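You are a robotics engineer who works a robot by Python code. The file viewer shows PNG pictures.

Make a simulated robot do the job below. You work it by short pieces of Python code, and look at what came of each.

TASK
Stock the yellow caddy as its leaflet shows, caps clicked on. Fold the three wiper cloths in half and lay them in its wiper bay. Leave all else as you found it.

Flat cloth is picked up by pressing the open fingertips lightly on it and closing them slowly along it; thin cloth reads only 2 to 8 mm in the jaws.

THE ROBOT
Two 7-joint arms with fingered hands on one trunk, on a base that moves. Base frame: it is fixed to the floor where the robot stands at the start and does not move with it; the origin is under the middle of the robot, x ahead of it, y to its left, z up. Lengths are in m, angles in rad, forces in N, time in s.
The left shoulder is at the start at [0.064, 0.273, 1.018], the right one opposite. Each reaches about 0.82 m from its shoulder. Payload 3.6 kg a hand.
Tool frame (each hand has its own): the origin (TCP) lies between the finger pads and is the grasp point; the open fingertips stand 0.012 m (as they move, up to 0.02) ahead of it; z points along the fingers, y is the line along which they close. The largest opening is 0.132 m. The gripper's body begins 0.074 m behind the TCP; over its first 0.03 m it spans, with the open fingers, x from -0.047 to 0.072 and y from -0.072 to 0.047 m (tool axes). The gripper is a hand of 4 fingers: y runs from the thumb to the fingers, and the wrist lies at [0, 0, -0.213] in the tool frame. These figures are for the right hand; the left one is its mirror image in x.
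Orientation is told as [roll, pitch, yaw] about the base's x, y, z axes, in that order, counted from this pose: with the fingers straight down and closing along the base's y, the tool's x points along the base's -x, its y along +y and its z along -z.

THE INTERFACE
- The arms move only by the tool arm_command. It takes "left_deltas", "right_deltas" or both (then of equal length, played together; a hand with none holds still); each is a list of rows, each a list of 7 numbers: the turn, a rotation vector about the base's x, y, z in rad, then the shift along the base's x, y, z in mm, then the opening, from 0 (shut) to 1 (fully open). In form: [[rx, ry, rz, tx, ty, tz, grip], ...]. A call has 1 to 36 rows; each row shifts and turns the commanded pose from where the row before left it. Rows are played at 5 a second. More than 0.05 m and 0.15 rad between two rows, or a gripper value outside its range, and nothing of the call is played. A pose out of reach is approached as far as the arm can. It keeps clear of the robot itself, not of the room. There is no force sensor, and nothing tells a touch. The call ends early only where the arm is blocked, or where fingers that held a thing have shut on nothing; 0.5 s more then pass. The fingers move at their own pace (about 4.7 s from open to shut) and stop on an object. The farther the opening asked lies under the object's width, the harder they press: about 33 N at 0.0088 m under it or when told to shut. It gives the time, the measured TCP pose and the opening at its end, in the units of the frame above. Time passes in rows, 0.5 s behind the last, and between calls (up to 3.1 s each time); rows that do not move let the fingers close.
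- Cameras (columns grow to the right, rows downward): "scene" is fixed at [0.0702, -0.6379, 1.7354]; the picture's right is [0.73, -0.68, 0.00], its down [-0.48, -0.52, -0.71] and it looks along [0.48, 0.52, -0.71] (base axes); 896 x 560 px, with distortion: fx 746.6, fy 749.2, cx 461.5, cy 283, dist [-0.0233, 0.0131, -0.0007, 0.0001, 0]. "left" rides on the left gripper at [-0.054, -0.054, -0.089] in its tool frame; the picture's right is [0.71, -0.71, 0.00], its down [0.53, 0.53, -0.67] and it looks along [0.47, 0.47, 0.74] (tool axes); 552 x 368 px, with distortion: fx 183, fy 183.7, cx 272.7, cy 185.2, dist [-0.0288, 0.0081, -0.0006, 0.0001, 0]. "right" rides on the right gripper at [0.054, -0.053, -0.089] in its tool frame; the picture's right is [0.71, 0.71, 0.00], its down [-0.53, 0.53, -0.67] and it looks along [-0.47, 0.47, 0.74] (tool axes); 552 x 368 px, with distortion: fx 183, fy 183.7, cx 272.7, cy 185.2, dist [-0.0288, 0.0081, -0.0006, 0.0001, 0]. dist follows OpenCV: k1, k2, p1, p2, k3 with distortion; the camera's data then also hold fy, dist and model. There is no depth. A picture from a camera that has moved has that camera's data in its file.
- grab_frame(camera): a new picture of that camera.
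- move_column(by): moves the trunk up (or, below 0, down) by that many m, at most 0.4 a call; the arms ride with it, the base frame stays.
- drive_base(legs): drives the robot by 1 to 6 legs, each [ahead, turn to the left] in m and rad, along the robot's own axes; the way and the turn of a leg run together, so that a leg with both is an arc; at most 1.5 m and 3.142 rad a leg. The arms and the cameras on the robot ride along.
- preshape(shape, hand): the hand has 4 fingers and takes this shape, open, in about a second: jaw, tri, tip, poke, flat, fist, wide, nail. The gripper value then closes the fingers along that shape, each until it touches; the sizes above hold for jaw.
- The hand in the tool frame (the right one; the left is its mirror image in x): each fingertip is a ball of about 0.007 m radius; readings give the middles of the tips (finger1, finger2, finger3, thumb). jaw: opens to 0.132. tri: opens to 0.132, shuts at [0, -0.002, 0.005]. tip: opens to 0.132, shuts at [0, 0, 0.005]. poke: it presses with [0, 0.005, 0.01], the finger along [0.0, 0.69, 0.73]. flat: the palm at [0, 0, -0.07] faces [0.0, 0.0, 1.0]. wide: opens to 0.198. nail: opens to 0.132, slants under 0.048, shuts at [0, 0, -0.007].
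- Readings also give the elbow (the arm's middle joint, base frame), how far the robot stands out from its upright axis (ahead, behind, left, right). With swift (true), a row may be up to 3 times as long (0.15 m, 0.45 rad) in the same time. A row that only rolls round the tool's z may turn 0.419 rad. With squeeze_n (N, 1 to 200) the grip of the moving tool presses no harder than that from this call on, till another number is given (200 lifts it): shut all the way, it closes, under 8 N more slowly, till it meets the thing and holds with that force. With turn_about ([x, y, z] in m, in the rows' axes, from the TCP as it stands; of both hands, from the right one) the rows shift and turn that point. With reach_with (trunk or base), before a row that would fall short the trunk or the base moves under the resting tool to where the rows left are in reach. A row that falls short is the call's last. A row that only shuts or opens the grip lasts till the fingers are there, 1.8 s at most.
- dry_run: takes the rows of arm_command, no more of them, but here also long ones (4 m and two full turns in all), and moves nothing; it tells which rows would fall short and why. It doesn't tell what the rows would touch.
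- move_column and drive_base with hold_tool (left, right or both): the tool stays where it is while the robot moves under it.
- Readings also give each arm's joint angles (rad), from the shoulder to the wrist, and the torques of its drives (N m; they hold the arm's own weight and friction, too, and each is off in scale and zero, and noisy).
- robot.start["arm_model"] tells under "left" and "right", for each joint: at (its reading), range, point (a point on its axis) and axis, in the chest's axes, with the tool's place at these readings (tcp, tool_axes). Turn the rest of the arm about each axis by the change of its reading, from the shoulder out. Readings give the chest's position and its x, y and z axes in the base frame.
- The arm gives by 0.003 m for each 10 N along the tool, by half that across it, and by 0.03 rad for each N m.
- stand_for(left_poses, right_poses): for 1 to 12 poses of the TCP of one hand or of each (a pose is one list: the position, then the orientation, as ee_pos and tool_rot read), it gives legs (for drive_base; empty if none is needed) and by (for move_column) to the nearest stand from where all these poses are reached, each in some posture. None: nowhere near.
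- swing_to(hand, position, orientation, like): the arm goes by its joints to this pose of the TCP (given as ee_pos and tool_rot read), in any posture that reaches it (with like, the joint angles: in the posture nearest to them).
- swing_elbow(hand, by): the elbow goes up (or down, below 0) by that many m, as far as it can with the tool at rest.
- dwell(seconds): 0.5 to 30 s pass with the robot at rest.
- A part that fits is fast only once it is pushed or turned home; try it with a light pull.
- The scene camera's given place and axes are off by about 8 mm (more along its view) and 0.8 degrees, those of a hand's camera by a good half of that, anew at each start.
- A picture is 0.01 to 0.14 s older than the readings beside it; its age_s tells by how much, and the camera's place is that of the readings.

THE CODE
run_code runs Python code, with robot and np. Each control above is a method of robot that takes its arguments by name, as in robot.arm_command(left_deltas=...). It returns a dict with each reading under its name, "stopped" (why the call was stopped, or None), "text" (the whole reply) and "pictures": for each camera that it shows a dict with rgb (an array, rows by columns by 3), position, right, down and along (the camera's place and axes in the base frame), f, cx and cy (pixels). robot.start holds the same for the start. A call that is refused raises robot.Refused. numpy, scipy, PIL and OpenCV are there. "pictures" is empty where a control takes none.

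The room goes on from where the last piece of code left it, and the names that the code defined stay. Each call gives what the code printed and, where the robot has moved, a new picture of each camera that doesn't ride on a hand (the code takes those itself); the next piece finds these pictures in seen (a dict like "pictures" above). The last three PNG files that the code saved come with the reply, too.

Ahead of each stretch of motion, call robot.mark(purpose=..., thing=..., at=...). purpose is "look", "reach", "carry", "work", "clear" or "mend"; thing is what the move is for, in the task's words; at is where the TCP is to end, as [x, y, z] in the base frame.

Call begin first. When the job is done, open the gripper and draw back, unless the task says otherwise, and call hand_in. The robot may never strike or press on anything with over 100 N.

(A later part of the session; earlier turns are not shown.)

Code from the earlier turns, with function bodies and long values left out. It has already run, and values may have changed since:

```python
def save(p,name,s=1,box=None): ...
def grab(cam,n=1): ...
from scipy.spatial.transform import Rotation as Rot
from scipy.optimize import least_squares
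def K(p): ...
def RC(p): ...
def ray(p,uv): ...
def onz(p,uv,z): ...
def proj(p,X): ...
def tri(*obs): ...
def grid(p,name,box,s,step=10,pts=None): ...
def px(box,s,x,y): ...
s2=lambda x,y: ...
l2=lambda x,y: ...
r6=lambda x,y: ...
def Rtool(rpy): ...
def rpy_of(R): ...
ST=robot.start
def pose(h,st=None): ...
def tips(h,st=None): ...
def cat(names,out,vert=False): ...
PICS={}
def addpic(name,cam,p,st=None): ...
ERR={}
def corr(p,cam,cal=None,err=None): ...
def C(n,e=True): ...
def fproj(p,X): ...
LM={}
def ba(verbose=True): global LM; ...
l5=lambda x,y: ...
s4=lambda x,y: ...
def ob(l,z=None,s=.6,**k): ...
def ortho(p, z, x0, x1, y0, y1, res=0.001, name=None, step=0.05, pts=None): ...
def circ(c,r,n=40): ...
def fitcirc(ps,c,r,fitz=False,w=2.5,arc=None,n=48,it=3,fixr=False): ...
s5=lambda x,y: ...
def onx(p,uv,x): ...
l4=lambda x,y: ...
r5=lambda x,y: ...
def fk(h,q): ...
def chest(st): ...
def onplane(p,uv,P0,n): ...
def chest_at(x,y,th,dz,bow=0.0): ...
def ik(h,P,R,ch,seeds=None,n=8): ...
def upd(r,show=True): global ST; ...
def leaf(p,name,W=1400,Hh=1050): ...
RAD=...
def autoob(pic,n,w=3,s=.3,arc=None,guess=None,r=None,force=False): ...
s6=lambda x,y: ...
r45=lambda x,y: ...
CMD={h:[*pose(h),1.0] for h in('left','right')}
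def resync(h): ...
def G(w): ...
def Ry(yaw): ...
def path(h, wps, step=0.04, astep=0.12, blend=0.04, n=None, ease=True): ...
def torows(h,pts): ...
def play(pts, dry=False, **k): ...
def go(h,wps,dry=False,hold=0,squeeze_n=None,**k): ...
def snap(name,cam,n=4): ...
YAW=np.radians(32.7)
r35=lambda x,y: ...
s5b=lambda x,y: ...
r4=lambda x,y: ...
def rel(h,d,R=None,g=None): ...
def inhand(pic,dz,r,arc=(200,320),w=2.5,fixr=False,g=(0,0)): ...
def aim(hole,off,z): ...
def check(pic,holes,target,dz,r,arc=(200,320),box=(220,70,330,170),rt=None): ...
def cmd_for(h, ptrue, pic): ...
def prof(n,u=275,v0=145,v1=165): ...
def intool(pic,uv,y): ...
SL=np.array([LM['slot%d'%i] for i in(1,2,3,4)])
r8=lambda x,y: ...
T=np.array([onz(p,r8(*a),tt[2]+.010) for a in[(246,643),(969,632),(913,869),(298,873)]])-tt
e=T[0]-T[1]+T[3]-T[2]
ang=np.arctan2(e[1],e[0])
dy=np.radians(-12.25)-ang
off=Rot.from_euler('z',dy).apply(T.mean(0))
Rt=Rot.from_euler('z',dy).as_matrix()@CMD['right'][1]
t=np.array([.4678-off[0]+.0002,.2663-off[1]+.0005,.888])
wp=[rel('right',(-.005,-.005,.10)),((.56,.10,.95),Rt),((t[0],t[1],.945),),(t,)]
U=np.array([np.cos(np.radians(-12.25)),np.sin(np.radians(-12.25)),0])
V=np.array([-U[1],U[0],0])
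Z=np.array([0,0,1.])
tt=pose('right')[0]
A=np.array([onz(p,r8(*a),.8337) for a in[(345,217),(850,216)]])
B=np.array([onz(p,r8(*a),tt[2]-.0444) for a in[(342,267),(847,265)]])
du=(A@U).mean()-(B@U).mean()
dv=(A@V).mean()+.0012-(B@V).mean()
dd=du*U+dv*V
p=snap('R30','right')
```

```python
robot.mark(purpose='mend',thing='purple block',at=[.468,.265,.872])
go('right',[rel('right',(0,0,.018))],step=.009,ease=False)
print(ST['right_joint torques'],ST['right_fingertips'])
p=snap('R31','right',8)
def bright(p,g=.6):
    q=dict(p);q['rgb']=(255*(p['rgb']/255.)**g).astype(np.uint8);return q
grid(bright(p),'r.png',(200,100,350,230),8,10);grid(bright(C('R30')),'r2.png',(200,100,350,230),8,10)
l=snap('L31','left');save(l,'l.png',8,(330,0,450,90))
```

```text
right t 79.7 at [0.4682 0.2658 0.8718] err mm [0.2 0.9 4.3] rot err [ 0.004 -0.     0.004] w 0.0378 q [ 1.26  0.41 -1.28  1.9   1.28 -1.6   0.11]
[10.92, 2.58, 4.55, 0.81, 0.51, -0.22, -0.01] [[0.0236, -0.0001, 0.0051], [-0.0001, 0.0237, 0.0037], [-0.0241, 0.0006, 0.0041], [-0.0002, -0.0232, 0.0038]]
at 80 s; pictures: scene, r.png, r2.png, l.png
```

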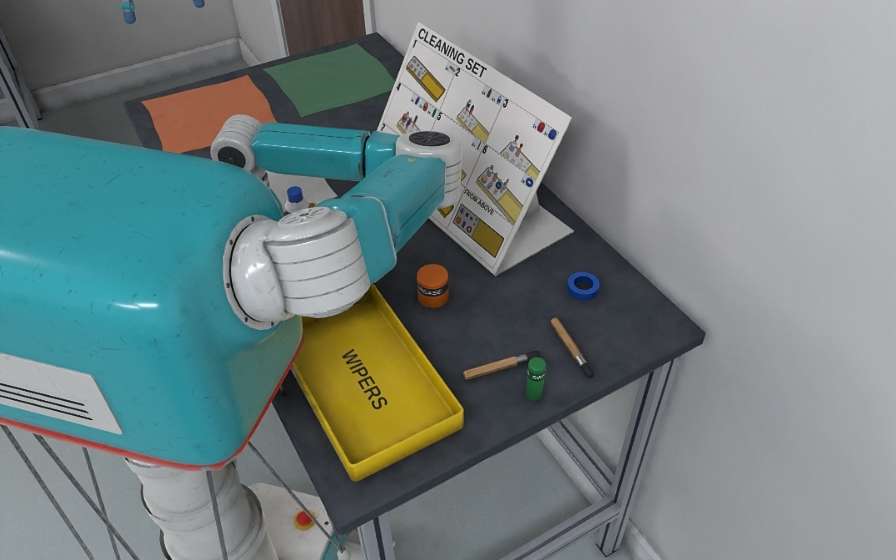

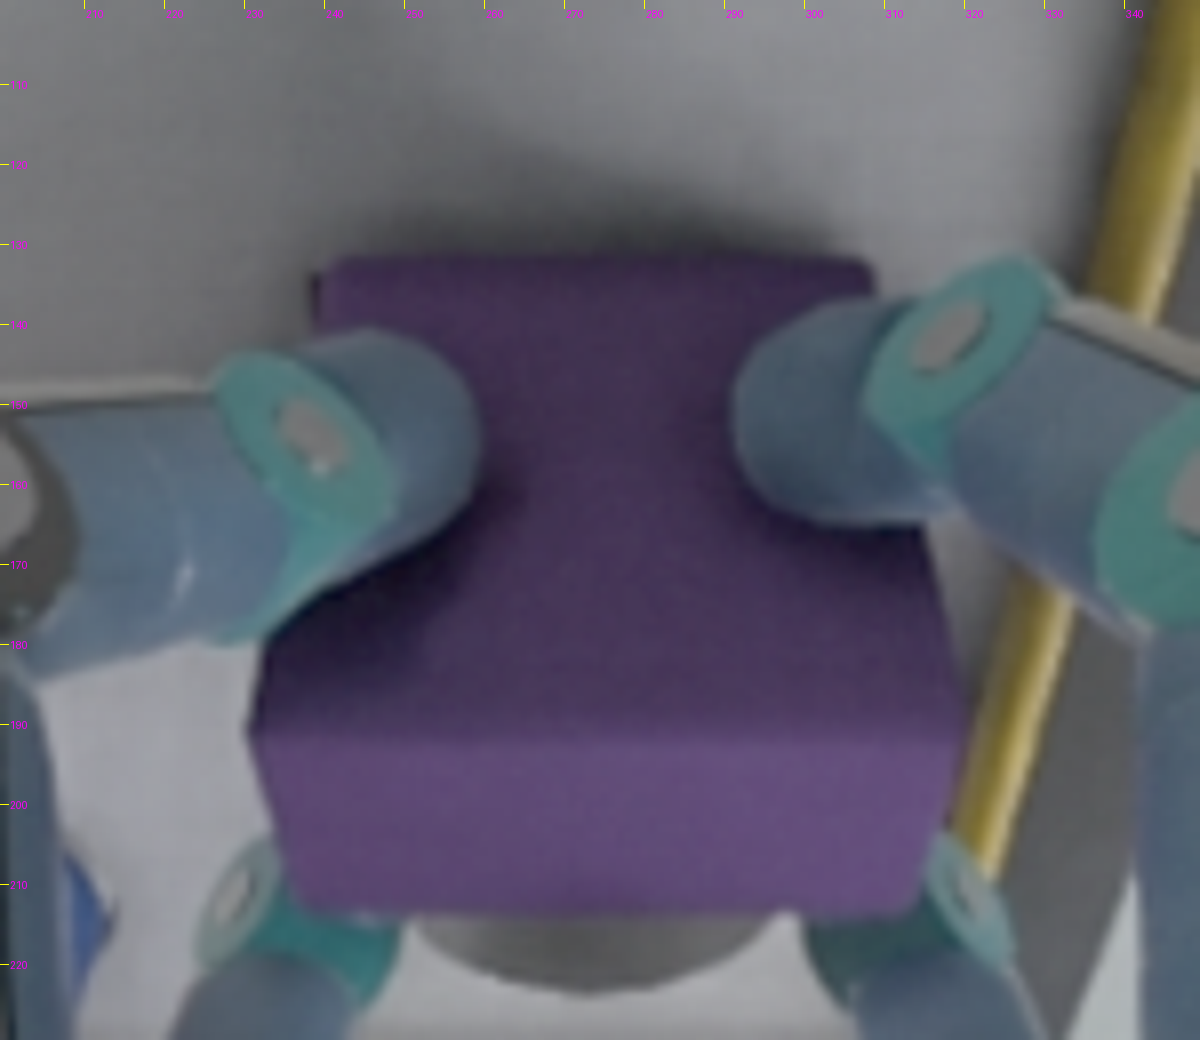

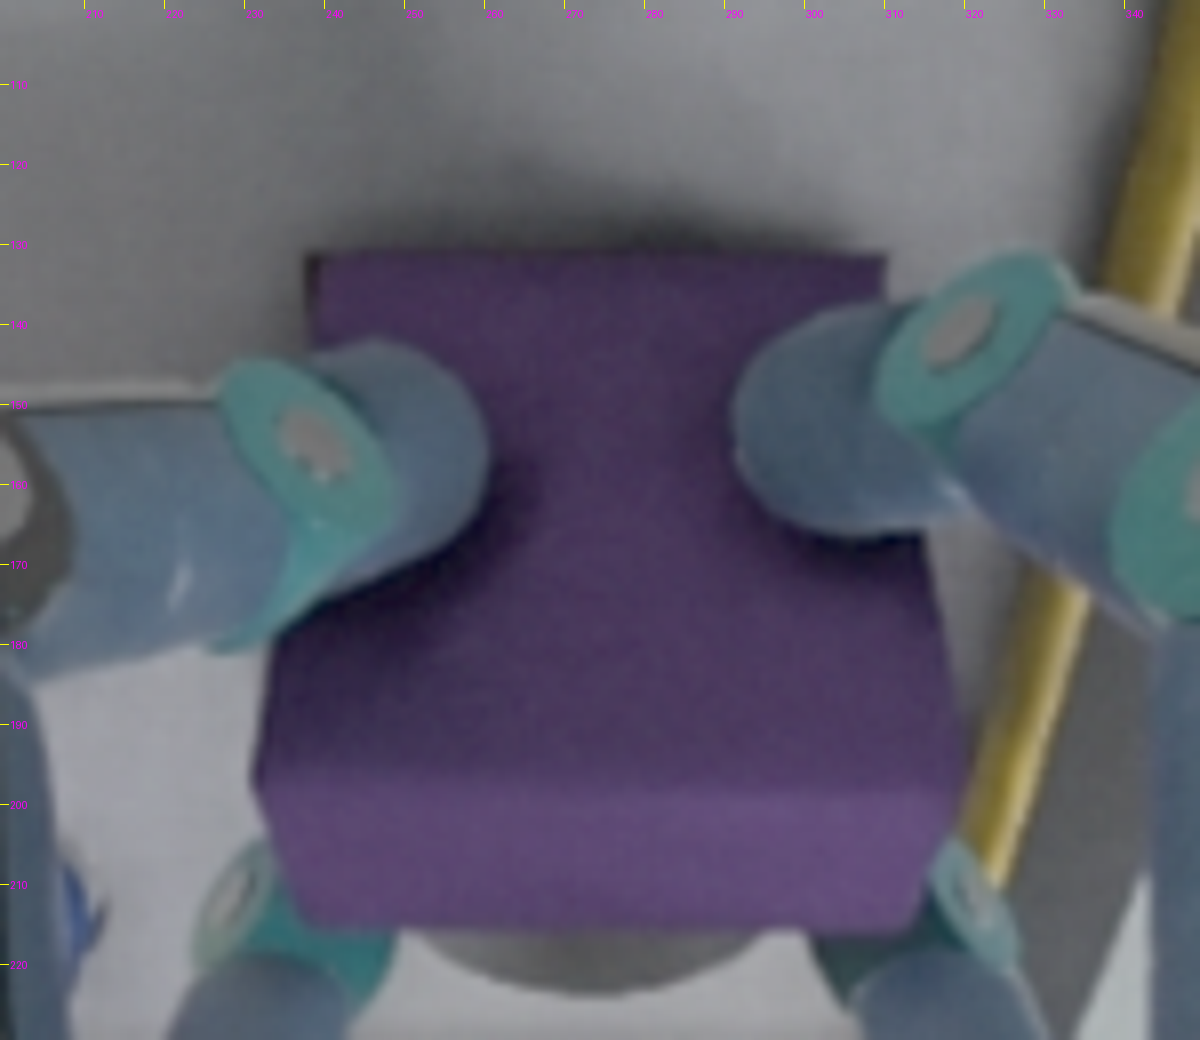

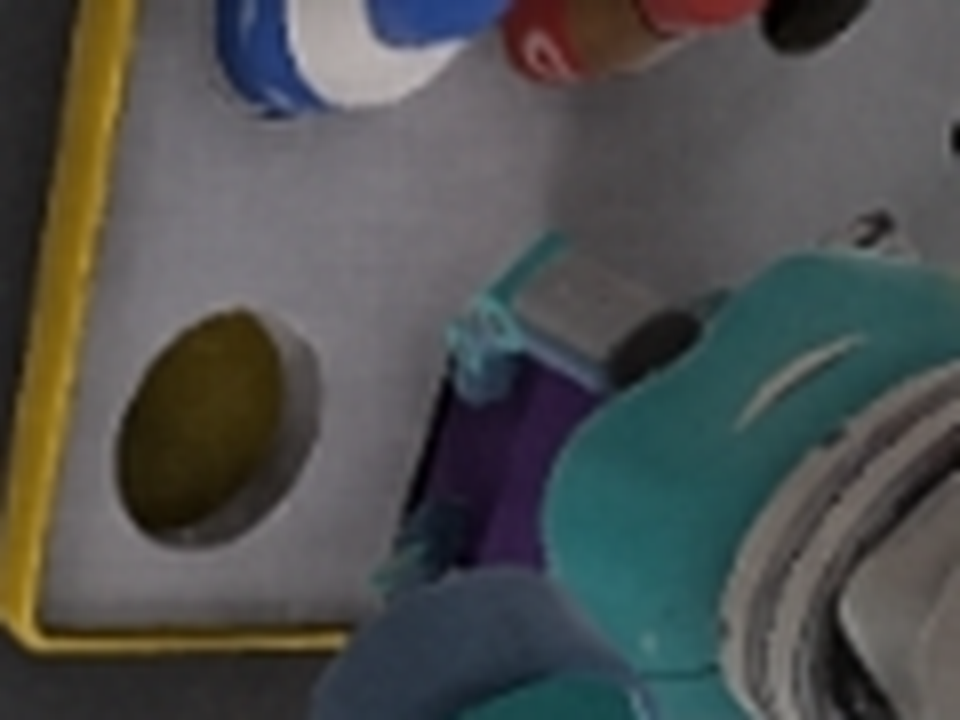

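```python
def fitbox(pic,top,bot,dims=(.0503,.0246,.0544)):
    p=C(pic,False);tt=pose('right',PICS[pic]['st'])[0];a,b,h=np.array(dims)/2
    M=np.array([[a,-b,h],[-a,-b,h],[-a,b,h],[a,b,h],[a-.001,-b,-h+.001],[-a+.001,-b,-h+.001]]);uv=np.array([r8(*q) for q in top+bot])
    B0=np.array([U,V,Z]).T
    f=lambda x:(fproj(p,tt+x[:3]+(B0@Rot.from_rotvec(x[3:]).as_matrix()@M.T).T)-uv).ravel()
    s=least_squares(f,[0,.002,-.017,0,0,0],x_scale=[.001]*3+[.02]*3);c=tt+s.x[:3];Rb=B0@Rot.from_rotvec(s.x[3:]).as_matrix()
    bc=c+Rb@[0,0,-h];print(pic,'centre-tcp',s.x[:3],'rot deg (u,v,z)',np.degrees(s.x[3:]).round(1),'res',s.fun.round(1),'bottom u,v,z',bc@U,bc@V,bc[2]);return c,Rb,bc
fitbox('R29',[(245,643),(965,643),(910,869),(296,869)],[(342,267),(847,265)])
c,Rb,bc=fitbox('R31',[(247,735),(966,735),(913,913),(298,913)],[(333,260),(868,260)])
print('slot',SL.mean(0)@U,SL.mean(0)@V)
p=C('R31',False);print(onz(p,r8(308,274),.8337)@np.array([U,V]).T)
p=C('R30',False);print([onz(p,r8(*a),.8337)@np.array([U,V]).T for a in[(304,252),(887,255)]])
for pic in('R29','R31','R30'):
    for n,a in(('h_green',None),('h_grease',(50,110))):
        print(pic,n,fitcirc([C(pic,False)],LM[n],RAD[n],arc=a,fixr=a is not None,w=3),LM[n])
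```

```text
R29 centre-tcp [-0.0001  0.0028 -0.0173] rot deg (u,v,z) [-1.8 -0.3 -0.6] res [-0.   0.3  0.1 -0.   0.  -0.4 -0.4 -0.   0.3 -0.  -0.   0.2] bottom u,v,z 0.4016020374598871 0.35826441988878377 0.8456950885820276
R31 centre-tcp [-0.0002  0.0029 -0.0134] rot deg (u,v,z) [-9.8  0.1 -0.1] res [-0.5  0.2  0.6  0.  -0.4 -0.3  0.1 -0.1  0.6  0.1 -0.4 -0. ] bottom u,v,z 0.40027929616848085 0.3572787128090428 0.8315582002149244
slot 0.4006033183579528 0.35947022200074125
[0.4275 0.347 ]
[array([0.4271, 0.3466]), array([0.375 , 0.3471])]
R29 h_green (array([0.5419, 0.2036, 0.8337]), np.float64(0.0135), 0.11, 48) [0.5411 0.203  0.8337]
R29 h_grease (array([0.484 , 0.3364, 0.8337]), 0.0268, 0.1, 48) [0.4829 0.3352 0.8337]
R31 h_green (array([0.5419, 0.2035, 0.8337]), np.float64(0.0136), 0.1, 48) [0.5411 0.203  0.8337]
R31 h_grease (array([0.4838, 0.3371, 0.8337]), 0.0268, 0.1, 48) [0.4829 0.3352 0.8337]
R30 h_green (array([0.5416, 0.2033, 0.8337]), np.float64(0.0135), 0.1, 48) [0.5411 0.203  0.8337]
R30 h_grease (array([0.4839, 0.3365, 0.8337]), 0.0268, 0.19, 48) [0.4829 0.3352 0.8337]
at 80 s; pictures: none, as the robot has not moved
```

```python
tt,Rn=pose('right');dR=Rot.from_rotvec(U*np.radians(9.3)).as_matrix()
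goal=.4011*U+.3606*V+.8355*Z
tnew=goal+dR@(tt-bc)-np.array([.0003,-.0002,.002])
go('right',[rel('right',(0,0,.004)),(tnew,dR@CMD['right'][1])],step=.006,astep=.06,blend=.003)
p=snap('R32','right',8);grid(bright(p),'r.png',(200,100,350,230),8,10,fproj(p,np.array([u*U+v*V+.8337*Z for u in(.375,.4272) for v in(.347,.3737)])))
l=snap('L32','left');save(bright(l),'l.png',8,(330,0,450,90))
```

```text
right t 81.2 at [0.4687 0.2621 0.8762] err mm [ 0.7 -0.6  2.7] rot err [0.    0.001 0.004] w 0.0374 q [ 1.23  0.48 -1.29  2.05  1.14 -1.53  0.18]
at 81 s; pictures: scene, r.png, l.png
```

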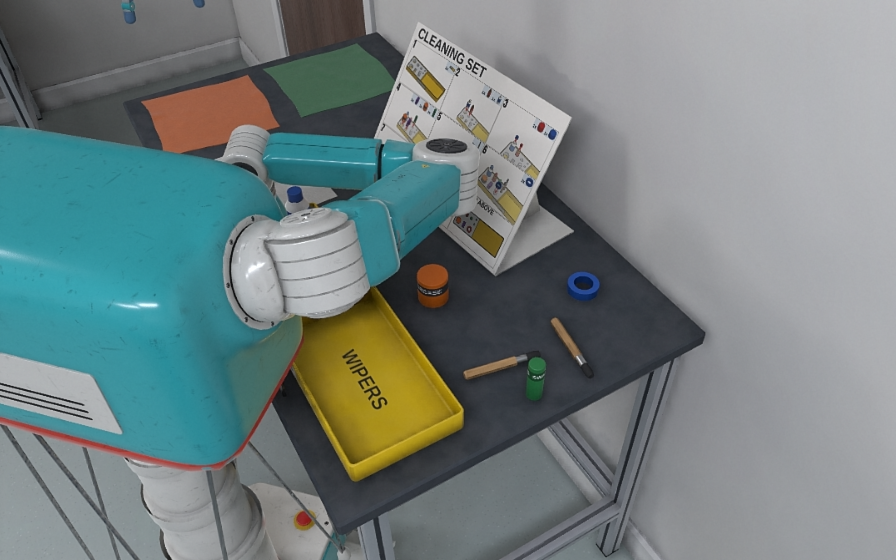

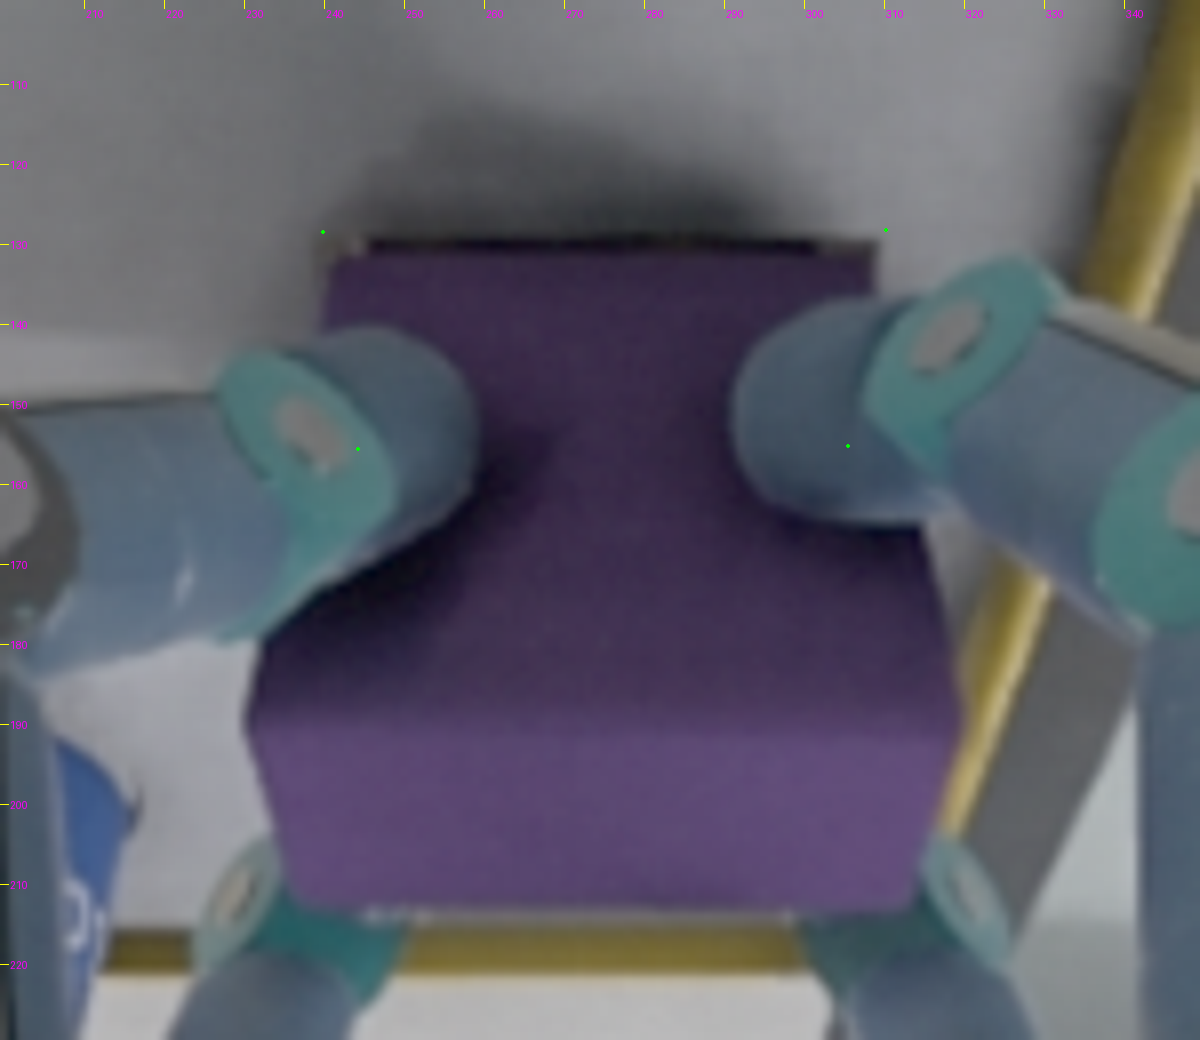

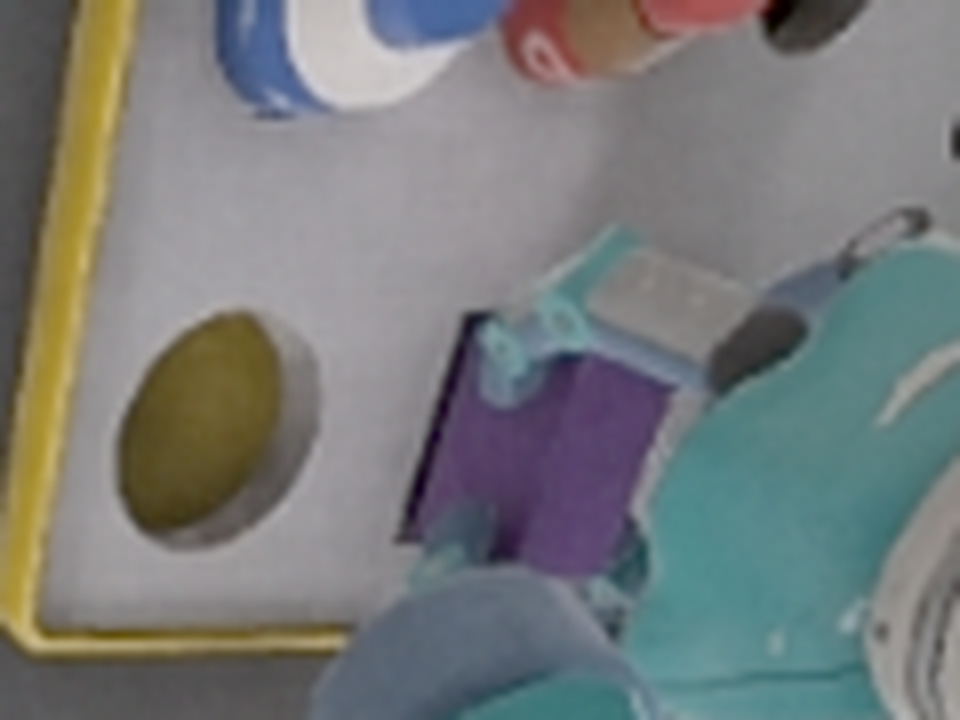

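```python
robot.mark(purpose='carry',thing='purple block',at=[.469,.263,.85])
def zerr(h='right'): return (pose(h)[0]-CMD[h][0])[2]
go('right',[rel('right',.001*V+.0004*U)],n=1)
go('right',[rel('right',(0,0,-.008))],n=2)
if zerr()<.0036:
    go('right',[rel('right',(0,0,-.0175))],step=.007)
print(ST['right_joint torques'],ST['right_fingertips'])
p=snap('R33','right');grid(bright(p),'r.png',(200,100,350,230),7,10)
```

```text
right t 81.9 at [0.4684 0.2633 0.8765] err mm [-0.2 -0.3  3. ] rot err [-0.002  0.001  0.004] w 0.0374 q [ 1.23  0.48 -1.29  2.04  1.14 -1.53  0.18]
right t 82.8 at [0.4688 0.2629 0.8688] err mm [ 0.2 -0.7  3.3] rot err [-0.001 -0.001  0.004] w 0.0374 q [ 1.22  0.48 -1.3   2.04  1.12 -1.52  0.18]
right t 84.1 at [0.4684 0.2631 0.8516] err mm [-0.2 -0.5  3.6] rot err [-0.002  0.001  0.004] w 0.0384 q [ 1.19  0.47 -1.33  2.02  1.09 -1.49  0.16]
[11.26, 2.69, 5.44, 1.6, 0.07, 0.03, 0.0] [[0.0236, -0.0001, 0.0051], [-0.0001, 0.0237, 0.0037], [-0.0241, 0.0006, 0.0041], [-0.0002, -0.0232, 0.0038]]
at 84 s; pictures: scene, r.png
```

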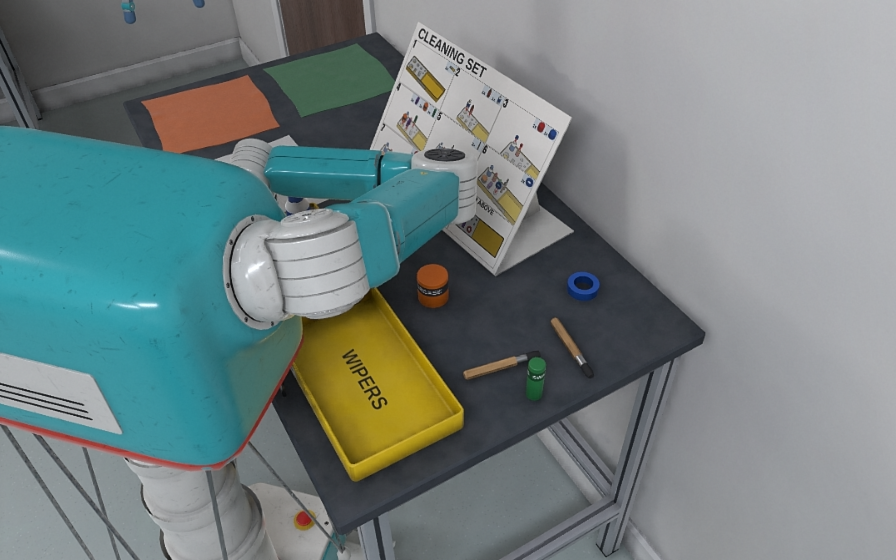

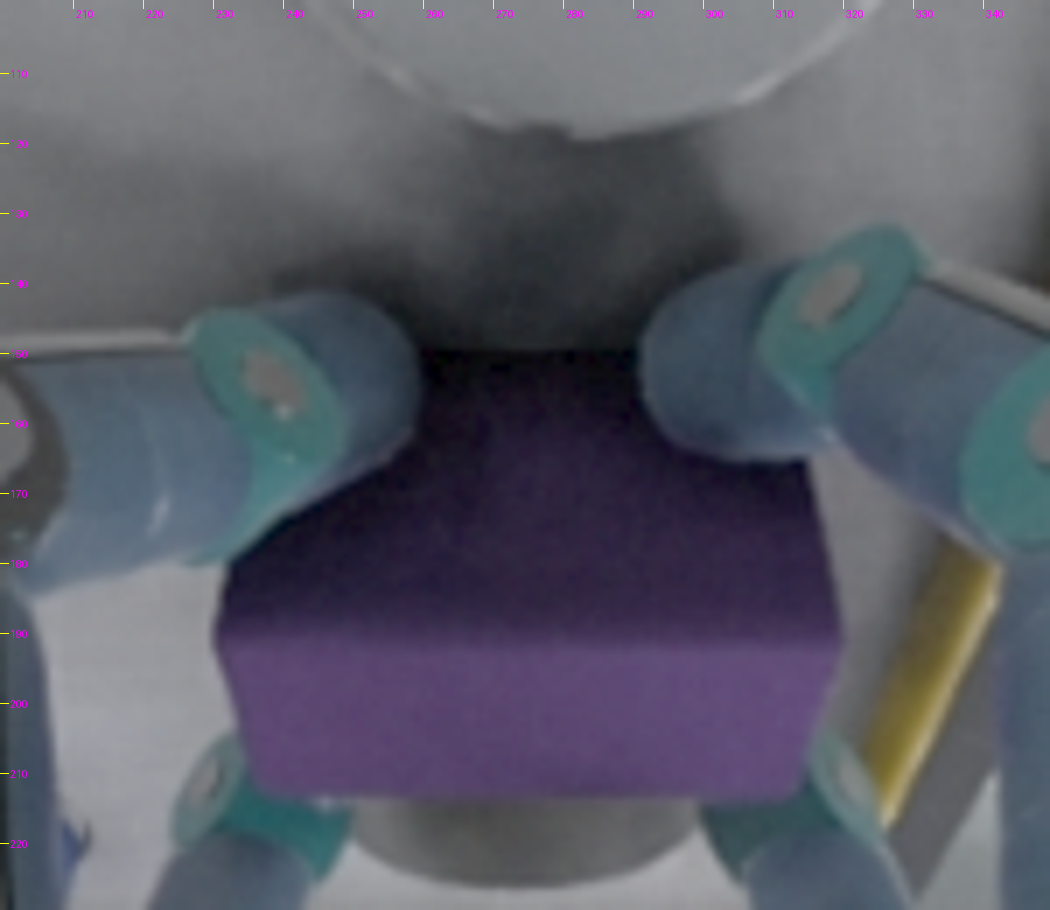

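```python
robot.mark(purpose='clear',thing='purple block',at=[.468,.263,.93])
go('right',[(None,None,G(.05))],n=1)
go('right',[rel('right',(0,0,.025)),rel('right',(0,0,.07),Ry(YAW))],step=.03,blend=.01)
p=snap('R34','right')
robot.mark(purpose='reach',thing='grease jar',at=[.645,.043,.843])
go('right',[((.50,.17,.94),None,G(.06)),((.6445,.043,.925),None,G(.072)),((.6445,.043,.89),)],blend=.035)
p=snap('R35','right');autoob('R35','grease',w=4)
for n in('h_grease','h_green'): autoob('R34',n,guess=LM[n]+[.001,.001,0])
ba(False);print(LM['grease'],ERR['R35'],ERR['R34']);p=C('R35')
c=LM['grease'];print(fitcirc([p],[c[0],c[1],.798],.0255,arc=(205,315),w=2),fitcirc([p],[c[0],c[1],.798],.0255,arc=(205,315),w=2,fixr=True))
save(bright(C('R34'),.8),'l.png',3,(100,0,450,280));save(p,'r.png',3,(100,0,450,280))
```

```text
right t 85.2 at [0.4685 0.2629 0.8519] err mm [-0.1 -0.7  3.9] rot err [-0.002  0.001  0.004] w 0.0477 q [ 1.19  0.47 -1.33  2.02  1.09 -1.5   0.16]
right t 86.5 at [0.4682 0.2628 0.9216] err mm [-0.4 -0.8  3.6] rot err [-0.003  0.001 -0.002] w 0.0506 q [ 1.34  0.43 -1.2   1.94  1.39 -1.67  0.14]
right t 88.7 at [0.6448 0.0419 0.893 ] err mm [ 0.3 -1.1  3. ] rot err [ 0.001 -0.002  0.002] w 0.0717 q [ 0.96  1.28 -1.06  2.17  1.41 -1.47 -0.5 ]
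R35 grease [0.6459 0.042  0.8519] 0.0271 0.49 48 rej [-2.307  -2.7167]
R34 h_grease [0.483  0.3356 0.8337] 0.0271 0.09 48 OK [ 0.5389 -0.4469]
R34 h_green [0.5412 0.2029 0.8337] 0.0135 0.1 48 OK [ 0.2108 -1.7741]
Traceback (most recent call last):
  File "code47", line 10, in <module>
    ba(False);print(LM['grease'],ERR['R35'],ERR['R34']);p=C('R35')
                                 ~~~^^^^^^^
KeyError: 'R35'
at 89 s; pictures: scene
```

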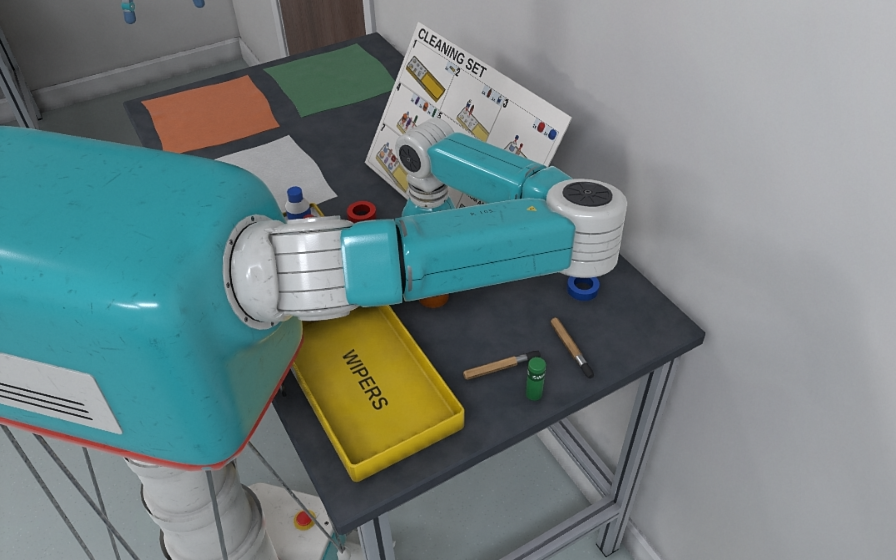

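```python
p=C('R35');c=LM['grease'];print(c)
a=fitcirc([p],c,.0262,arc=(-10,170),w=3);print(a)
print(fitcirc([p],[a[0][0],a[0][1],.798],.0255,arc=(205,315),w=2),fitcirc([p],[a[0][0],a[0][1],.798],.0255,arc=(205,315),w=2,fixr=True))
save(bright(C('R34'),.8),'l.png',3,(100,0,450,280));grid(bright(p,.8),'r.png',(200,80,350,220),7,10,fproj(p,circ(a[0],a[1])))
```

```text
[0.6446 0.0449 0.8519]
(array([0.6461, 0.0435, 0.8519]), np.float64(0.0261), 0.09, 48)
(array([0.6466, 0.0438, 0.798 ]), np.float64(0.0262), 0.1, 48) (array([0.6465, 0.043 , 0.798 ]), 0.0255, 0.1, 48)
at 89 s; pictures: l.png, r.png
```

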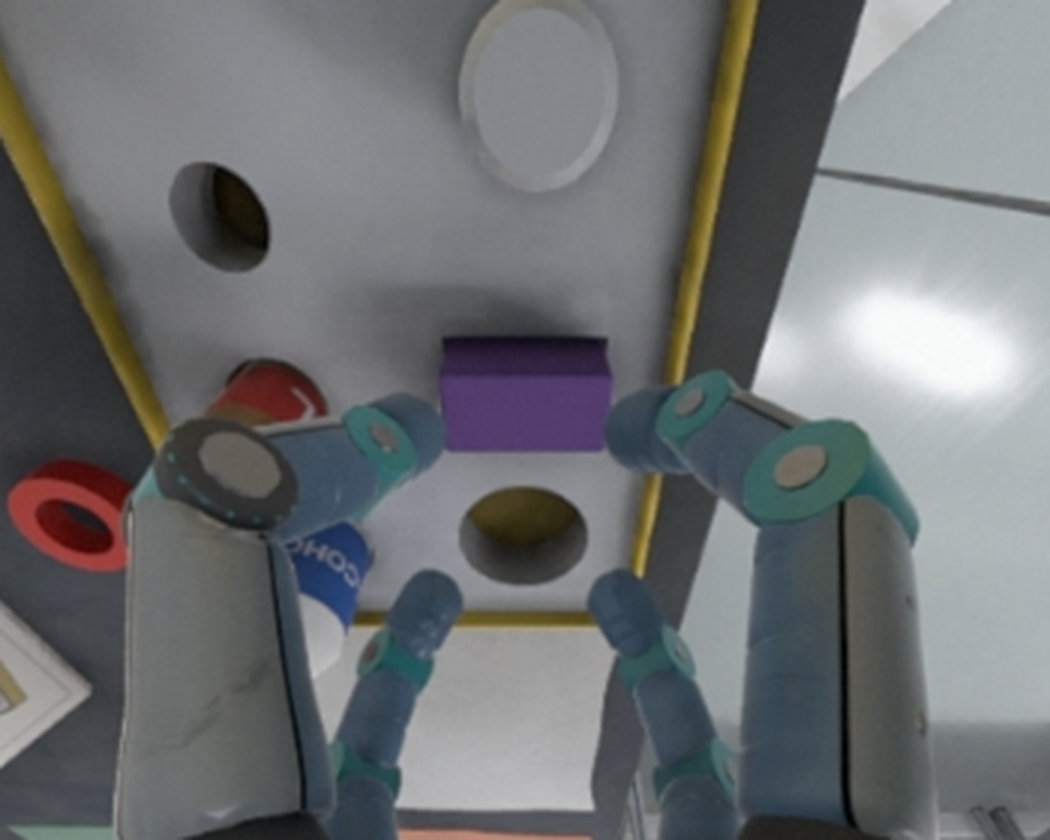

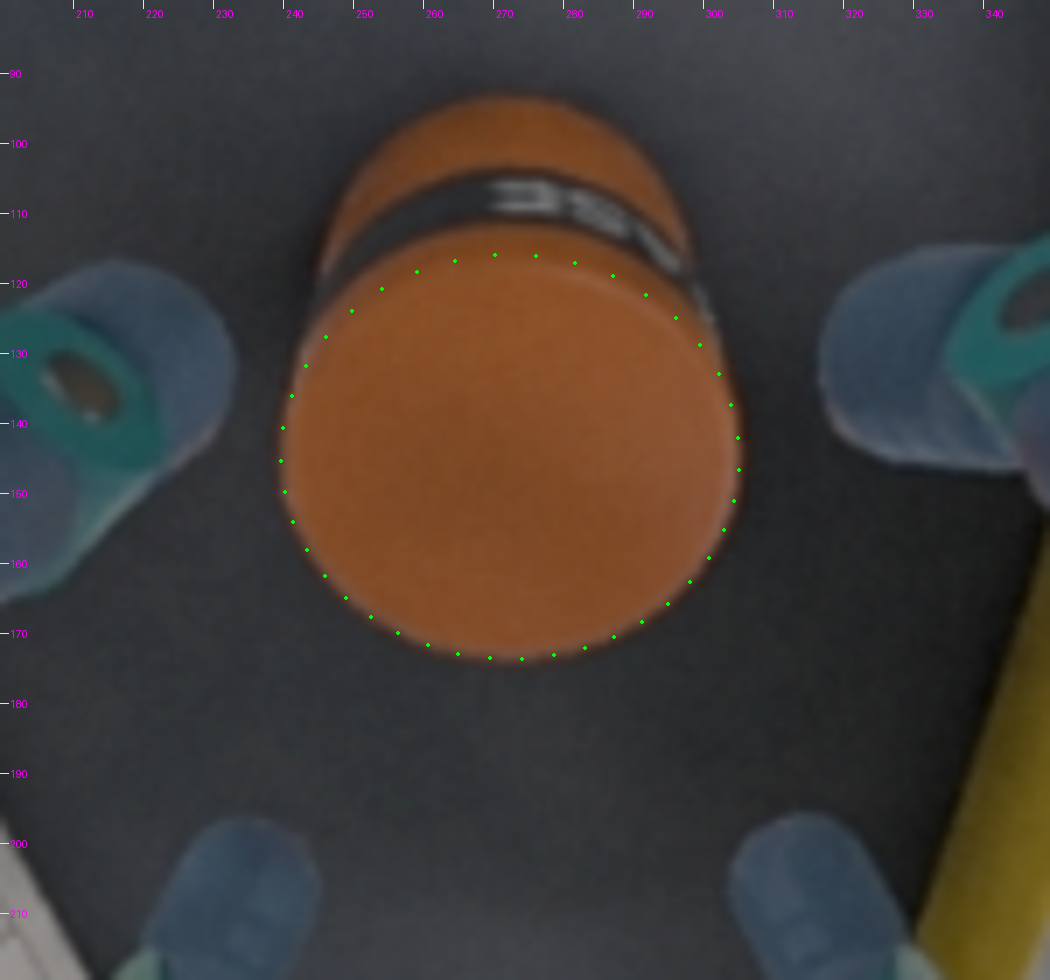

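```python
e=pose('right')[0]-CMD['right'][0]
go('right',[(np.array([.646,.0417,.8425])-e,None,G(.066))],step=.02)
go('right',[(None,None,0)],n=1,squeeze_n=18)
print(ST['right_fingertips'],pose('right')[0]);zb=.798-pose('right')[0][2]
p=snap('R36','right')
off=inhand('R36',zb,.0258,g=(0,.002),fixr=True,arc=(225,290));inhand('R36',zb+.054,.0261,arc=(-10,170),g=(0,.003),w=3)
if abs(off[0])>.003 or abs(off[1]-.002)>.003: off=np.array([0,.002,zb])
t=np.array([.4838-off[0]-.0002,.3365-off[1]+.0005,.8337-zb+.005-.003])
robot.mark(purpose='carry',thing='grease jar',at=[t[0],t[1],.85])
wp=[rel('right',(0,0,.10)),((.47,.17,.955),),((t[0],t[1],.95),),(t,)]
go('right',wp,blend=.035)
p=snap('R37','right',8)
grid(bright(p),'r.png',(200,90,350,220),8,10,fproj(p,circ([.4838,.3365,.8337],.027,24)))
l=snap('L37','left',8);save(bright(l),'l.png',8,(330,0,450,90))
```

```text
right t 90.0 at [0.6462 0.0423 0.8429] err mm [ 0.5 -0.5  3.4] rot err [ 0.    -0.002  0.002] w 0.0662 q [ 0.91  1.22 -1.14  2.11  1.29 -1.38 -0.51]
right t 91.3 at [0.6453 0.0426 0.8423] err mm [-0.4 -0.2  2.8] rot err [ 0.    -0.002  0.002] w 0.047 q [ 0.9   1.22 -1.14  2.12  1.29 -1.38 -0.5 ]
[[0.0288, -0.0001, 0.0046], [-0.0002, 0.0291, 0.0041], [-0.0289, -0.0002, 0.0045], [0.0, -0.0304, 0.005]] [0.6453 0.0426 0.8423]
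inhand -0.044300000000000006 [  0.5   2.2 -44.3] 0.0258 0.11 48
inhand 0.009699999999999993 [0.5 2.7 9.7] 0.0261 0.1 48
right t 94.8 at [0.4829 0.3348 0.8826] err mm [-0.2 -0.   2.6] rot err [ 0.001  0.003 -0.002] w 0.047 q [ 1.36  0.26 -1.27  1.57  1.34 -1.57 -0.04]
at 95 s; pictures: scene, r.png, l.png
```

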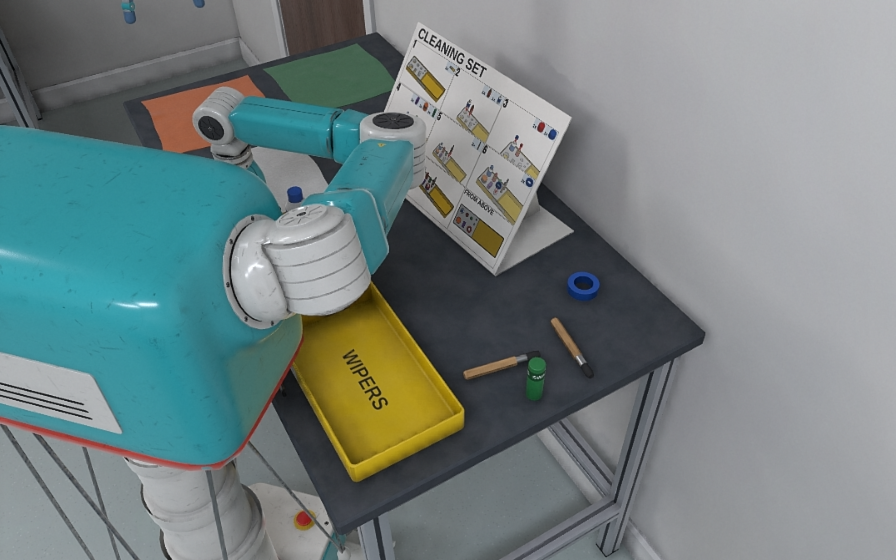

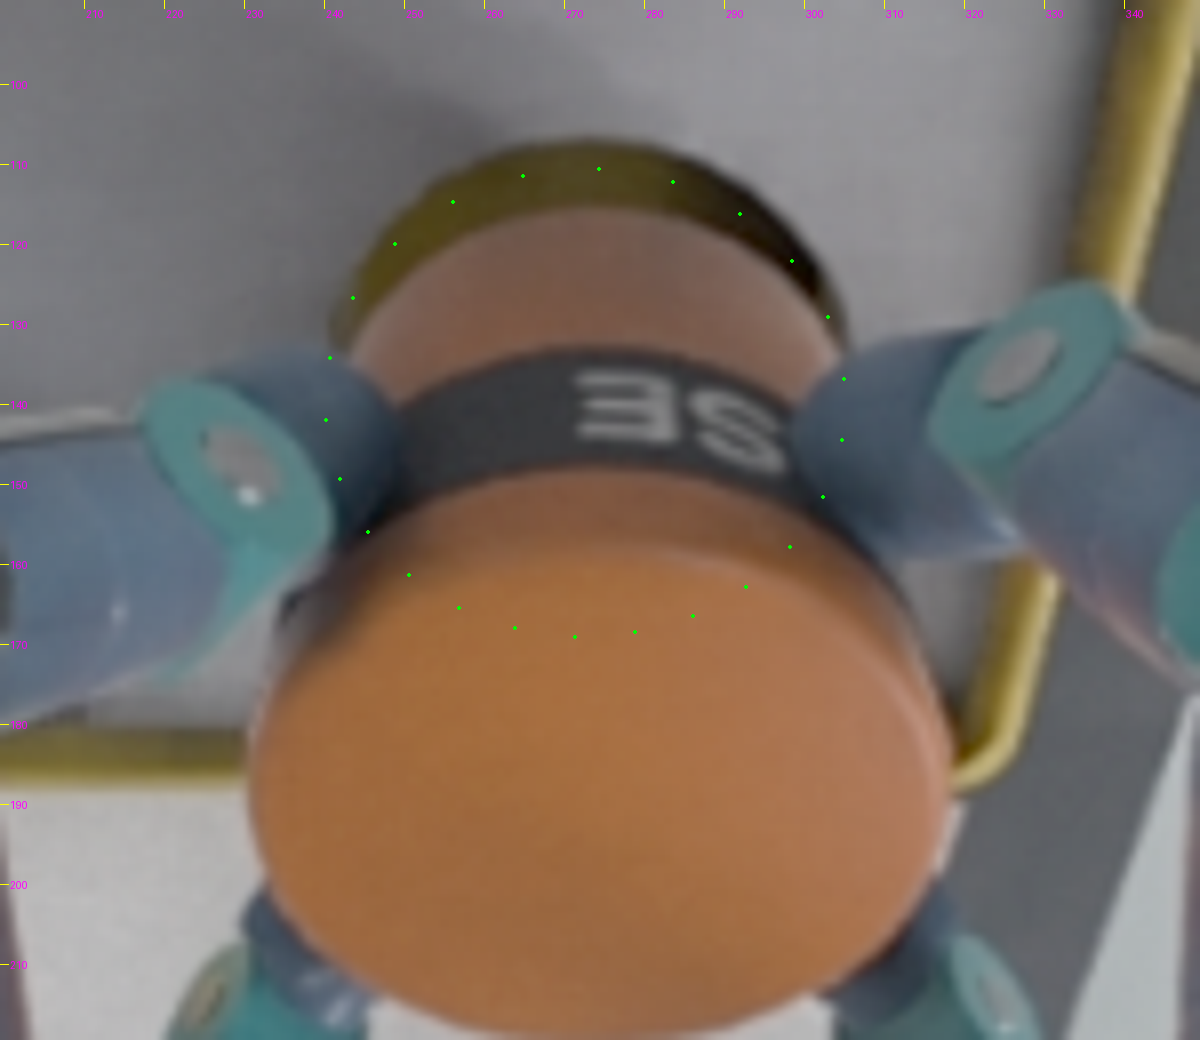

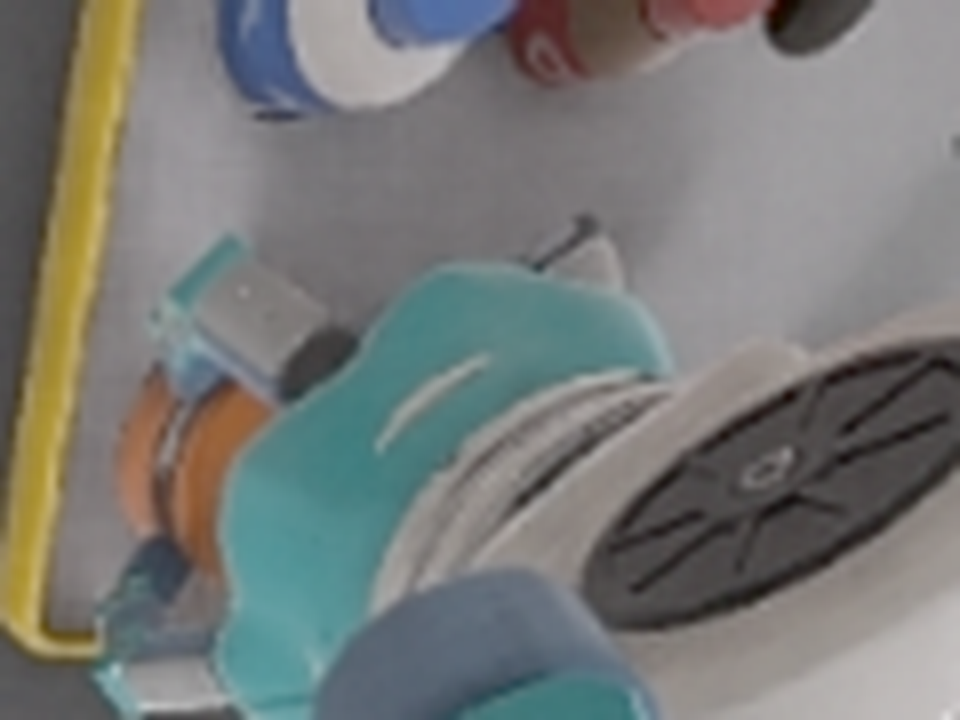

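```python
p=C('R37',False);tt=pose('right')[0]
hc=fitcirc([p],[.4832,.3335,.8337],.0269,arc=(180,335),w=2,fixr=True);print(hc,fitcirc([p],[.4832,.3335,.8337],.0269,arc=(180,335),w=2))
jb=fitcirc([p],tt+off,.0258,arc=(200,315),w=2,fixr=True);print(jb,fitcirc([p],tt+off,.0258,arc=(200,315),w=2))
d=hc[0]-jb[0];print(d)
go('right',[rel('right',(d[0],d[1],-.002))],n=1)
p=snap('R38','right',8);grid(bright(p),'r.png',(230,95,320,150),12,10)
l=snap('L38','left',8);save(bright(l),'l.png',12,(330,30,390,90))
```

```text
(array([0.4828, 0.3338, 0.8337]), 0.0269, 0.12, 48) (array([0.4829, 0.3341, 0.8337]), np.float64(0.0272), 0.18, 48)
(array([0.483 , 0.3372, 0.8383]), 0.0258, 0.2, 48) (array([0.4833, 0.3385, 0.8383]), np.float64(0.027), 0.1, 48)
[-0.0002 -0.0034 -0.0046]
right t 95.5 at [0.483  0.3316 0.881 ] err mm [0.1 0.2 3. ] rot err [ 0.001  0.003 -0.002] w 0.047 q [ 1.36  0.27 -1.27  1.59  1.33 -1.57 -0.03]
at 95 s; pictures: scene, r.png, l.png
```

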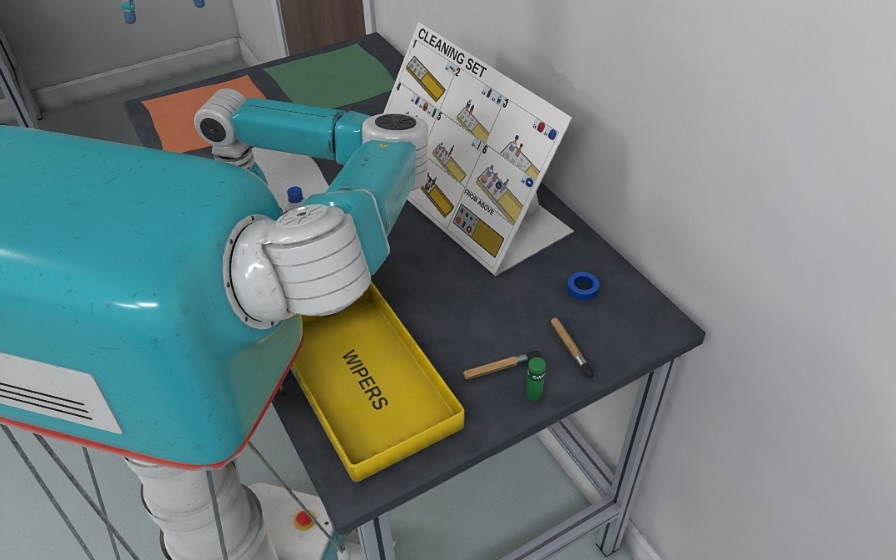

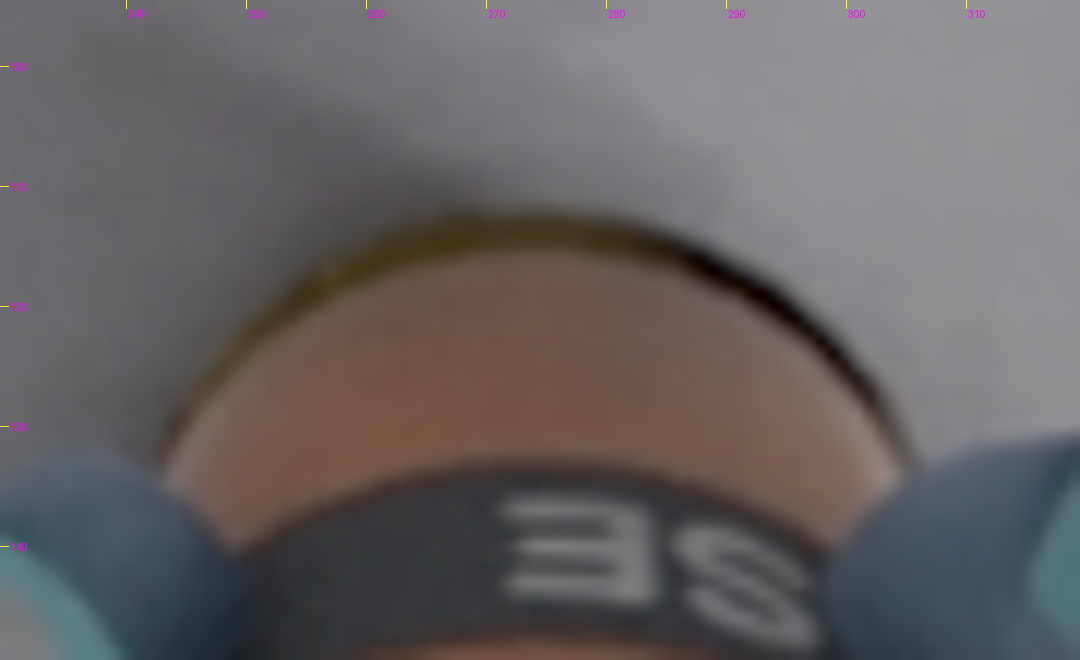

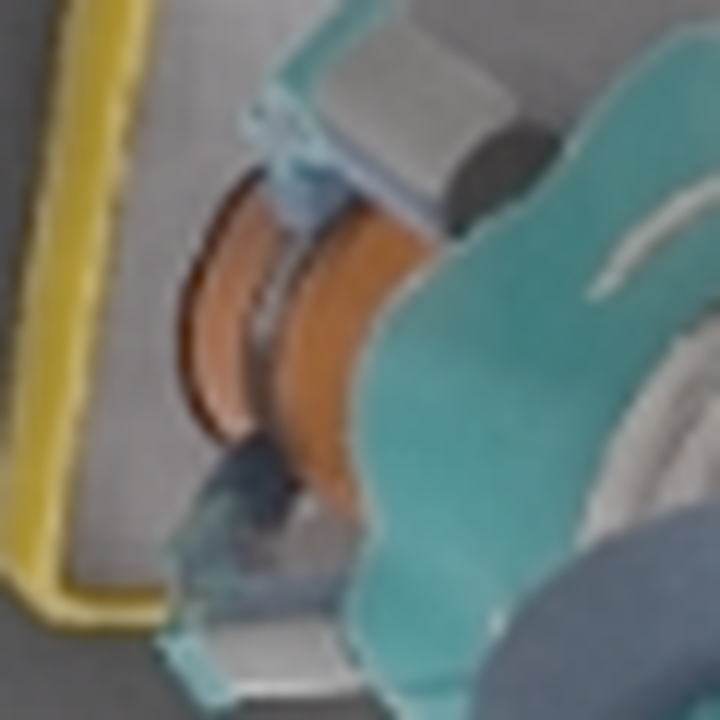

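```python
def lower(first,rest,h='right'):
    e0=zerr(h)
    go(h,[rel(h,(0,0,-first))],n=2)
    if zerr(h)<e0+.0012:
        go(h,[rel(h,(0,0,-rest))],step=.008);return True
    print('resists');return False
lower(.008,.022)
print(ST['right_joint torques'],ST['right_fingertips'])
p=snap('R39','right');grid(bright(p),'r.png',(200,90,350,220),6,10)
```

```text
right t 96.4 at [0.4828 0.3315 0.8734] err mm [-0.1  0.1  3.4] rot err [ 0.001  0.003 -0.002] w 0.047 q [ 1.36  0.27 -1.3   1.58  1.34 -1.54 -0.03]
right t 97.7 at [0.483  0.3311 0.8512] err mm [ 0.1 -0.3  3.2] rot err [ 0.001  0.003 -0.002] w 0.047 q [ 1.33  0.26 -1.33  1.56  1.3  -1.51 -0.04]
[13.32, 1.83, 6.11, 1.1, 0.15, -0.07, 0.05] [[0.0288, -0.0001, 0.0046], [-0.0002, 0.0291, 0.0041], [-0.0289, -0.0002, 0.0045], [0.0, -0.0304, 0.005]]
at 98 s; pictures: scene, r.png
```

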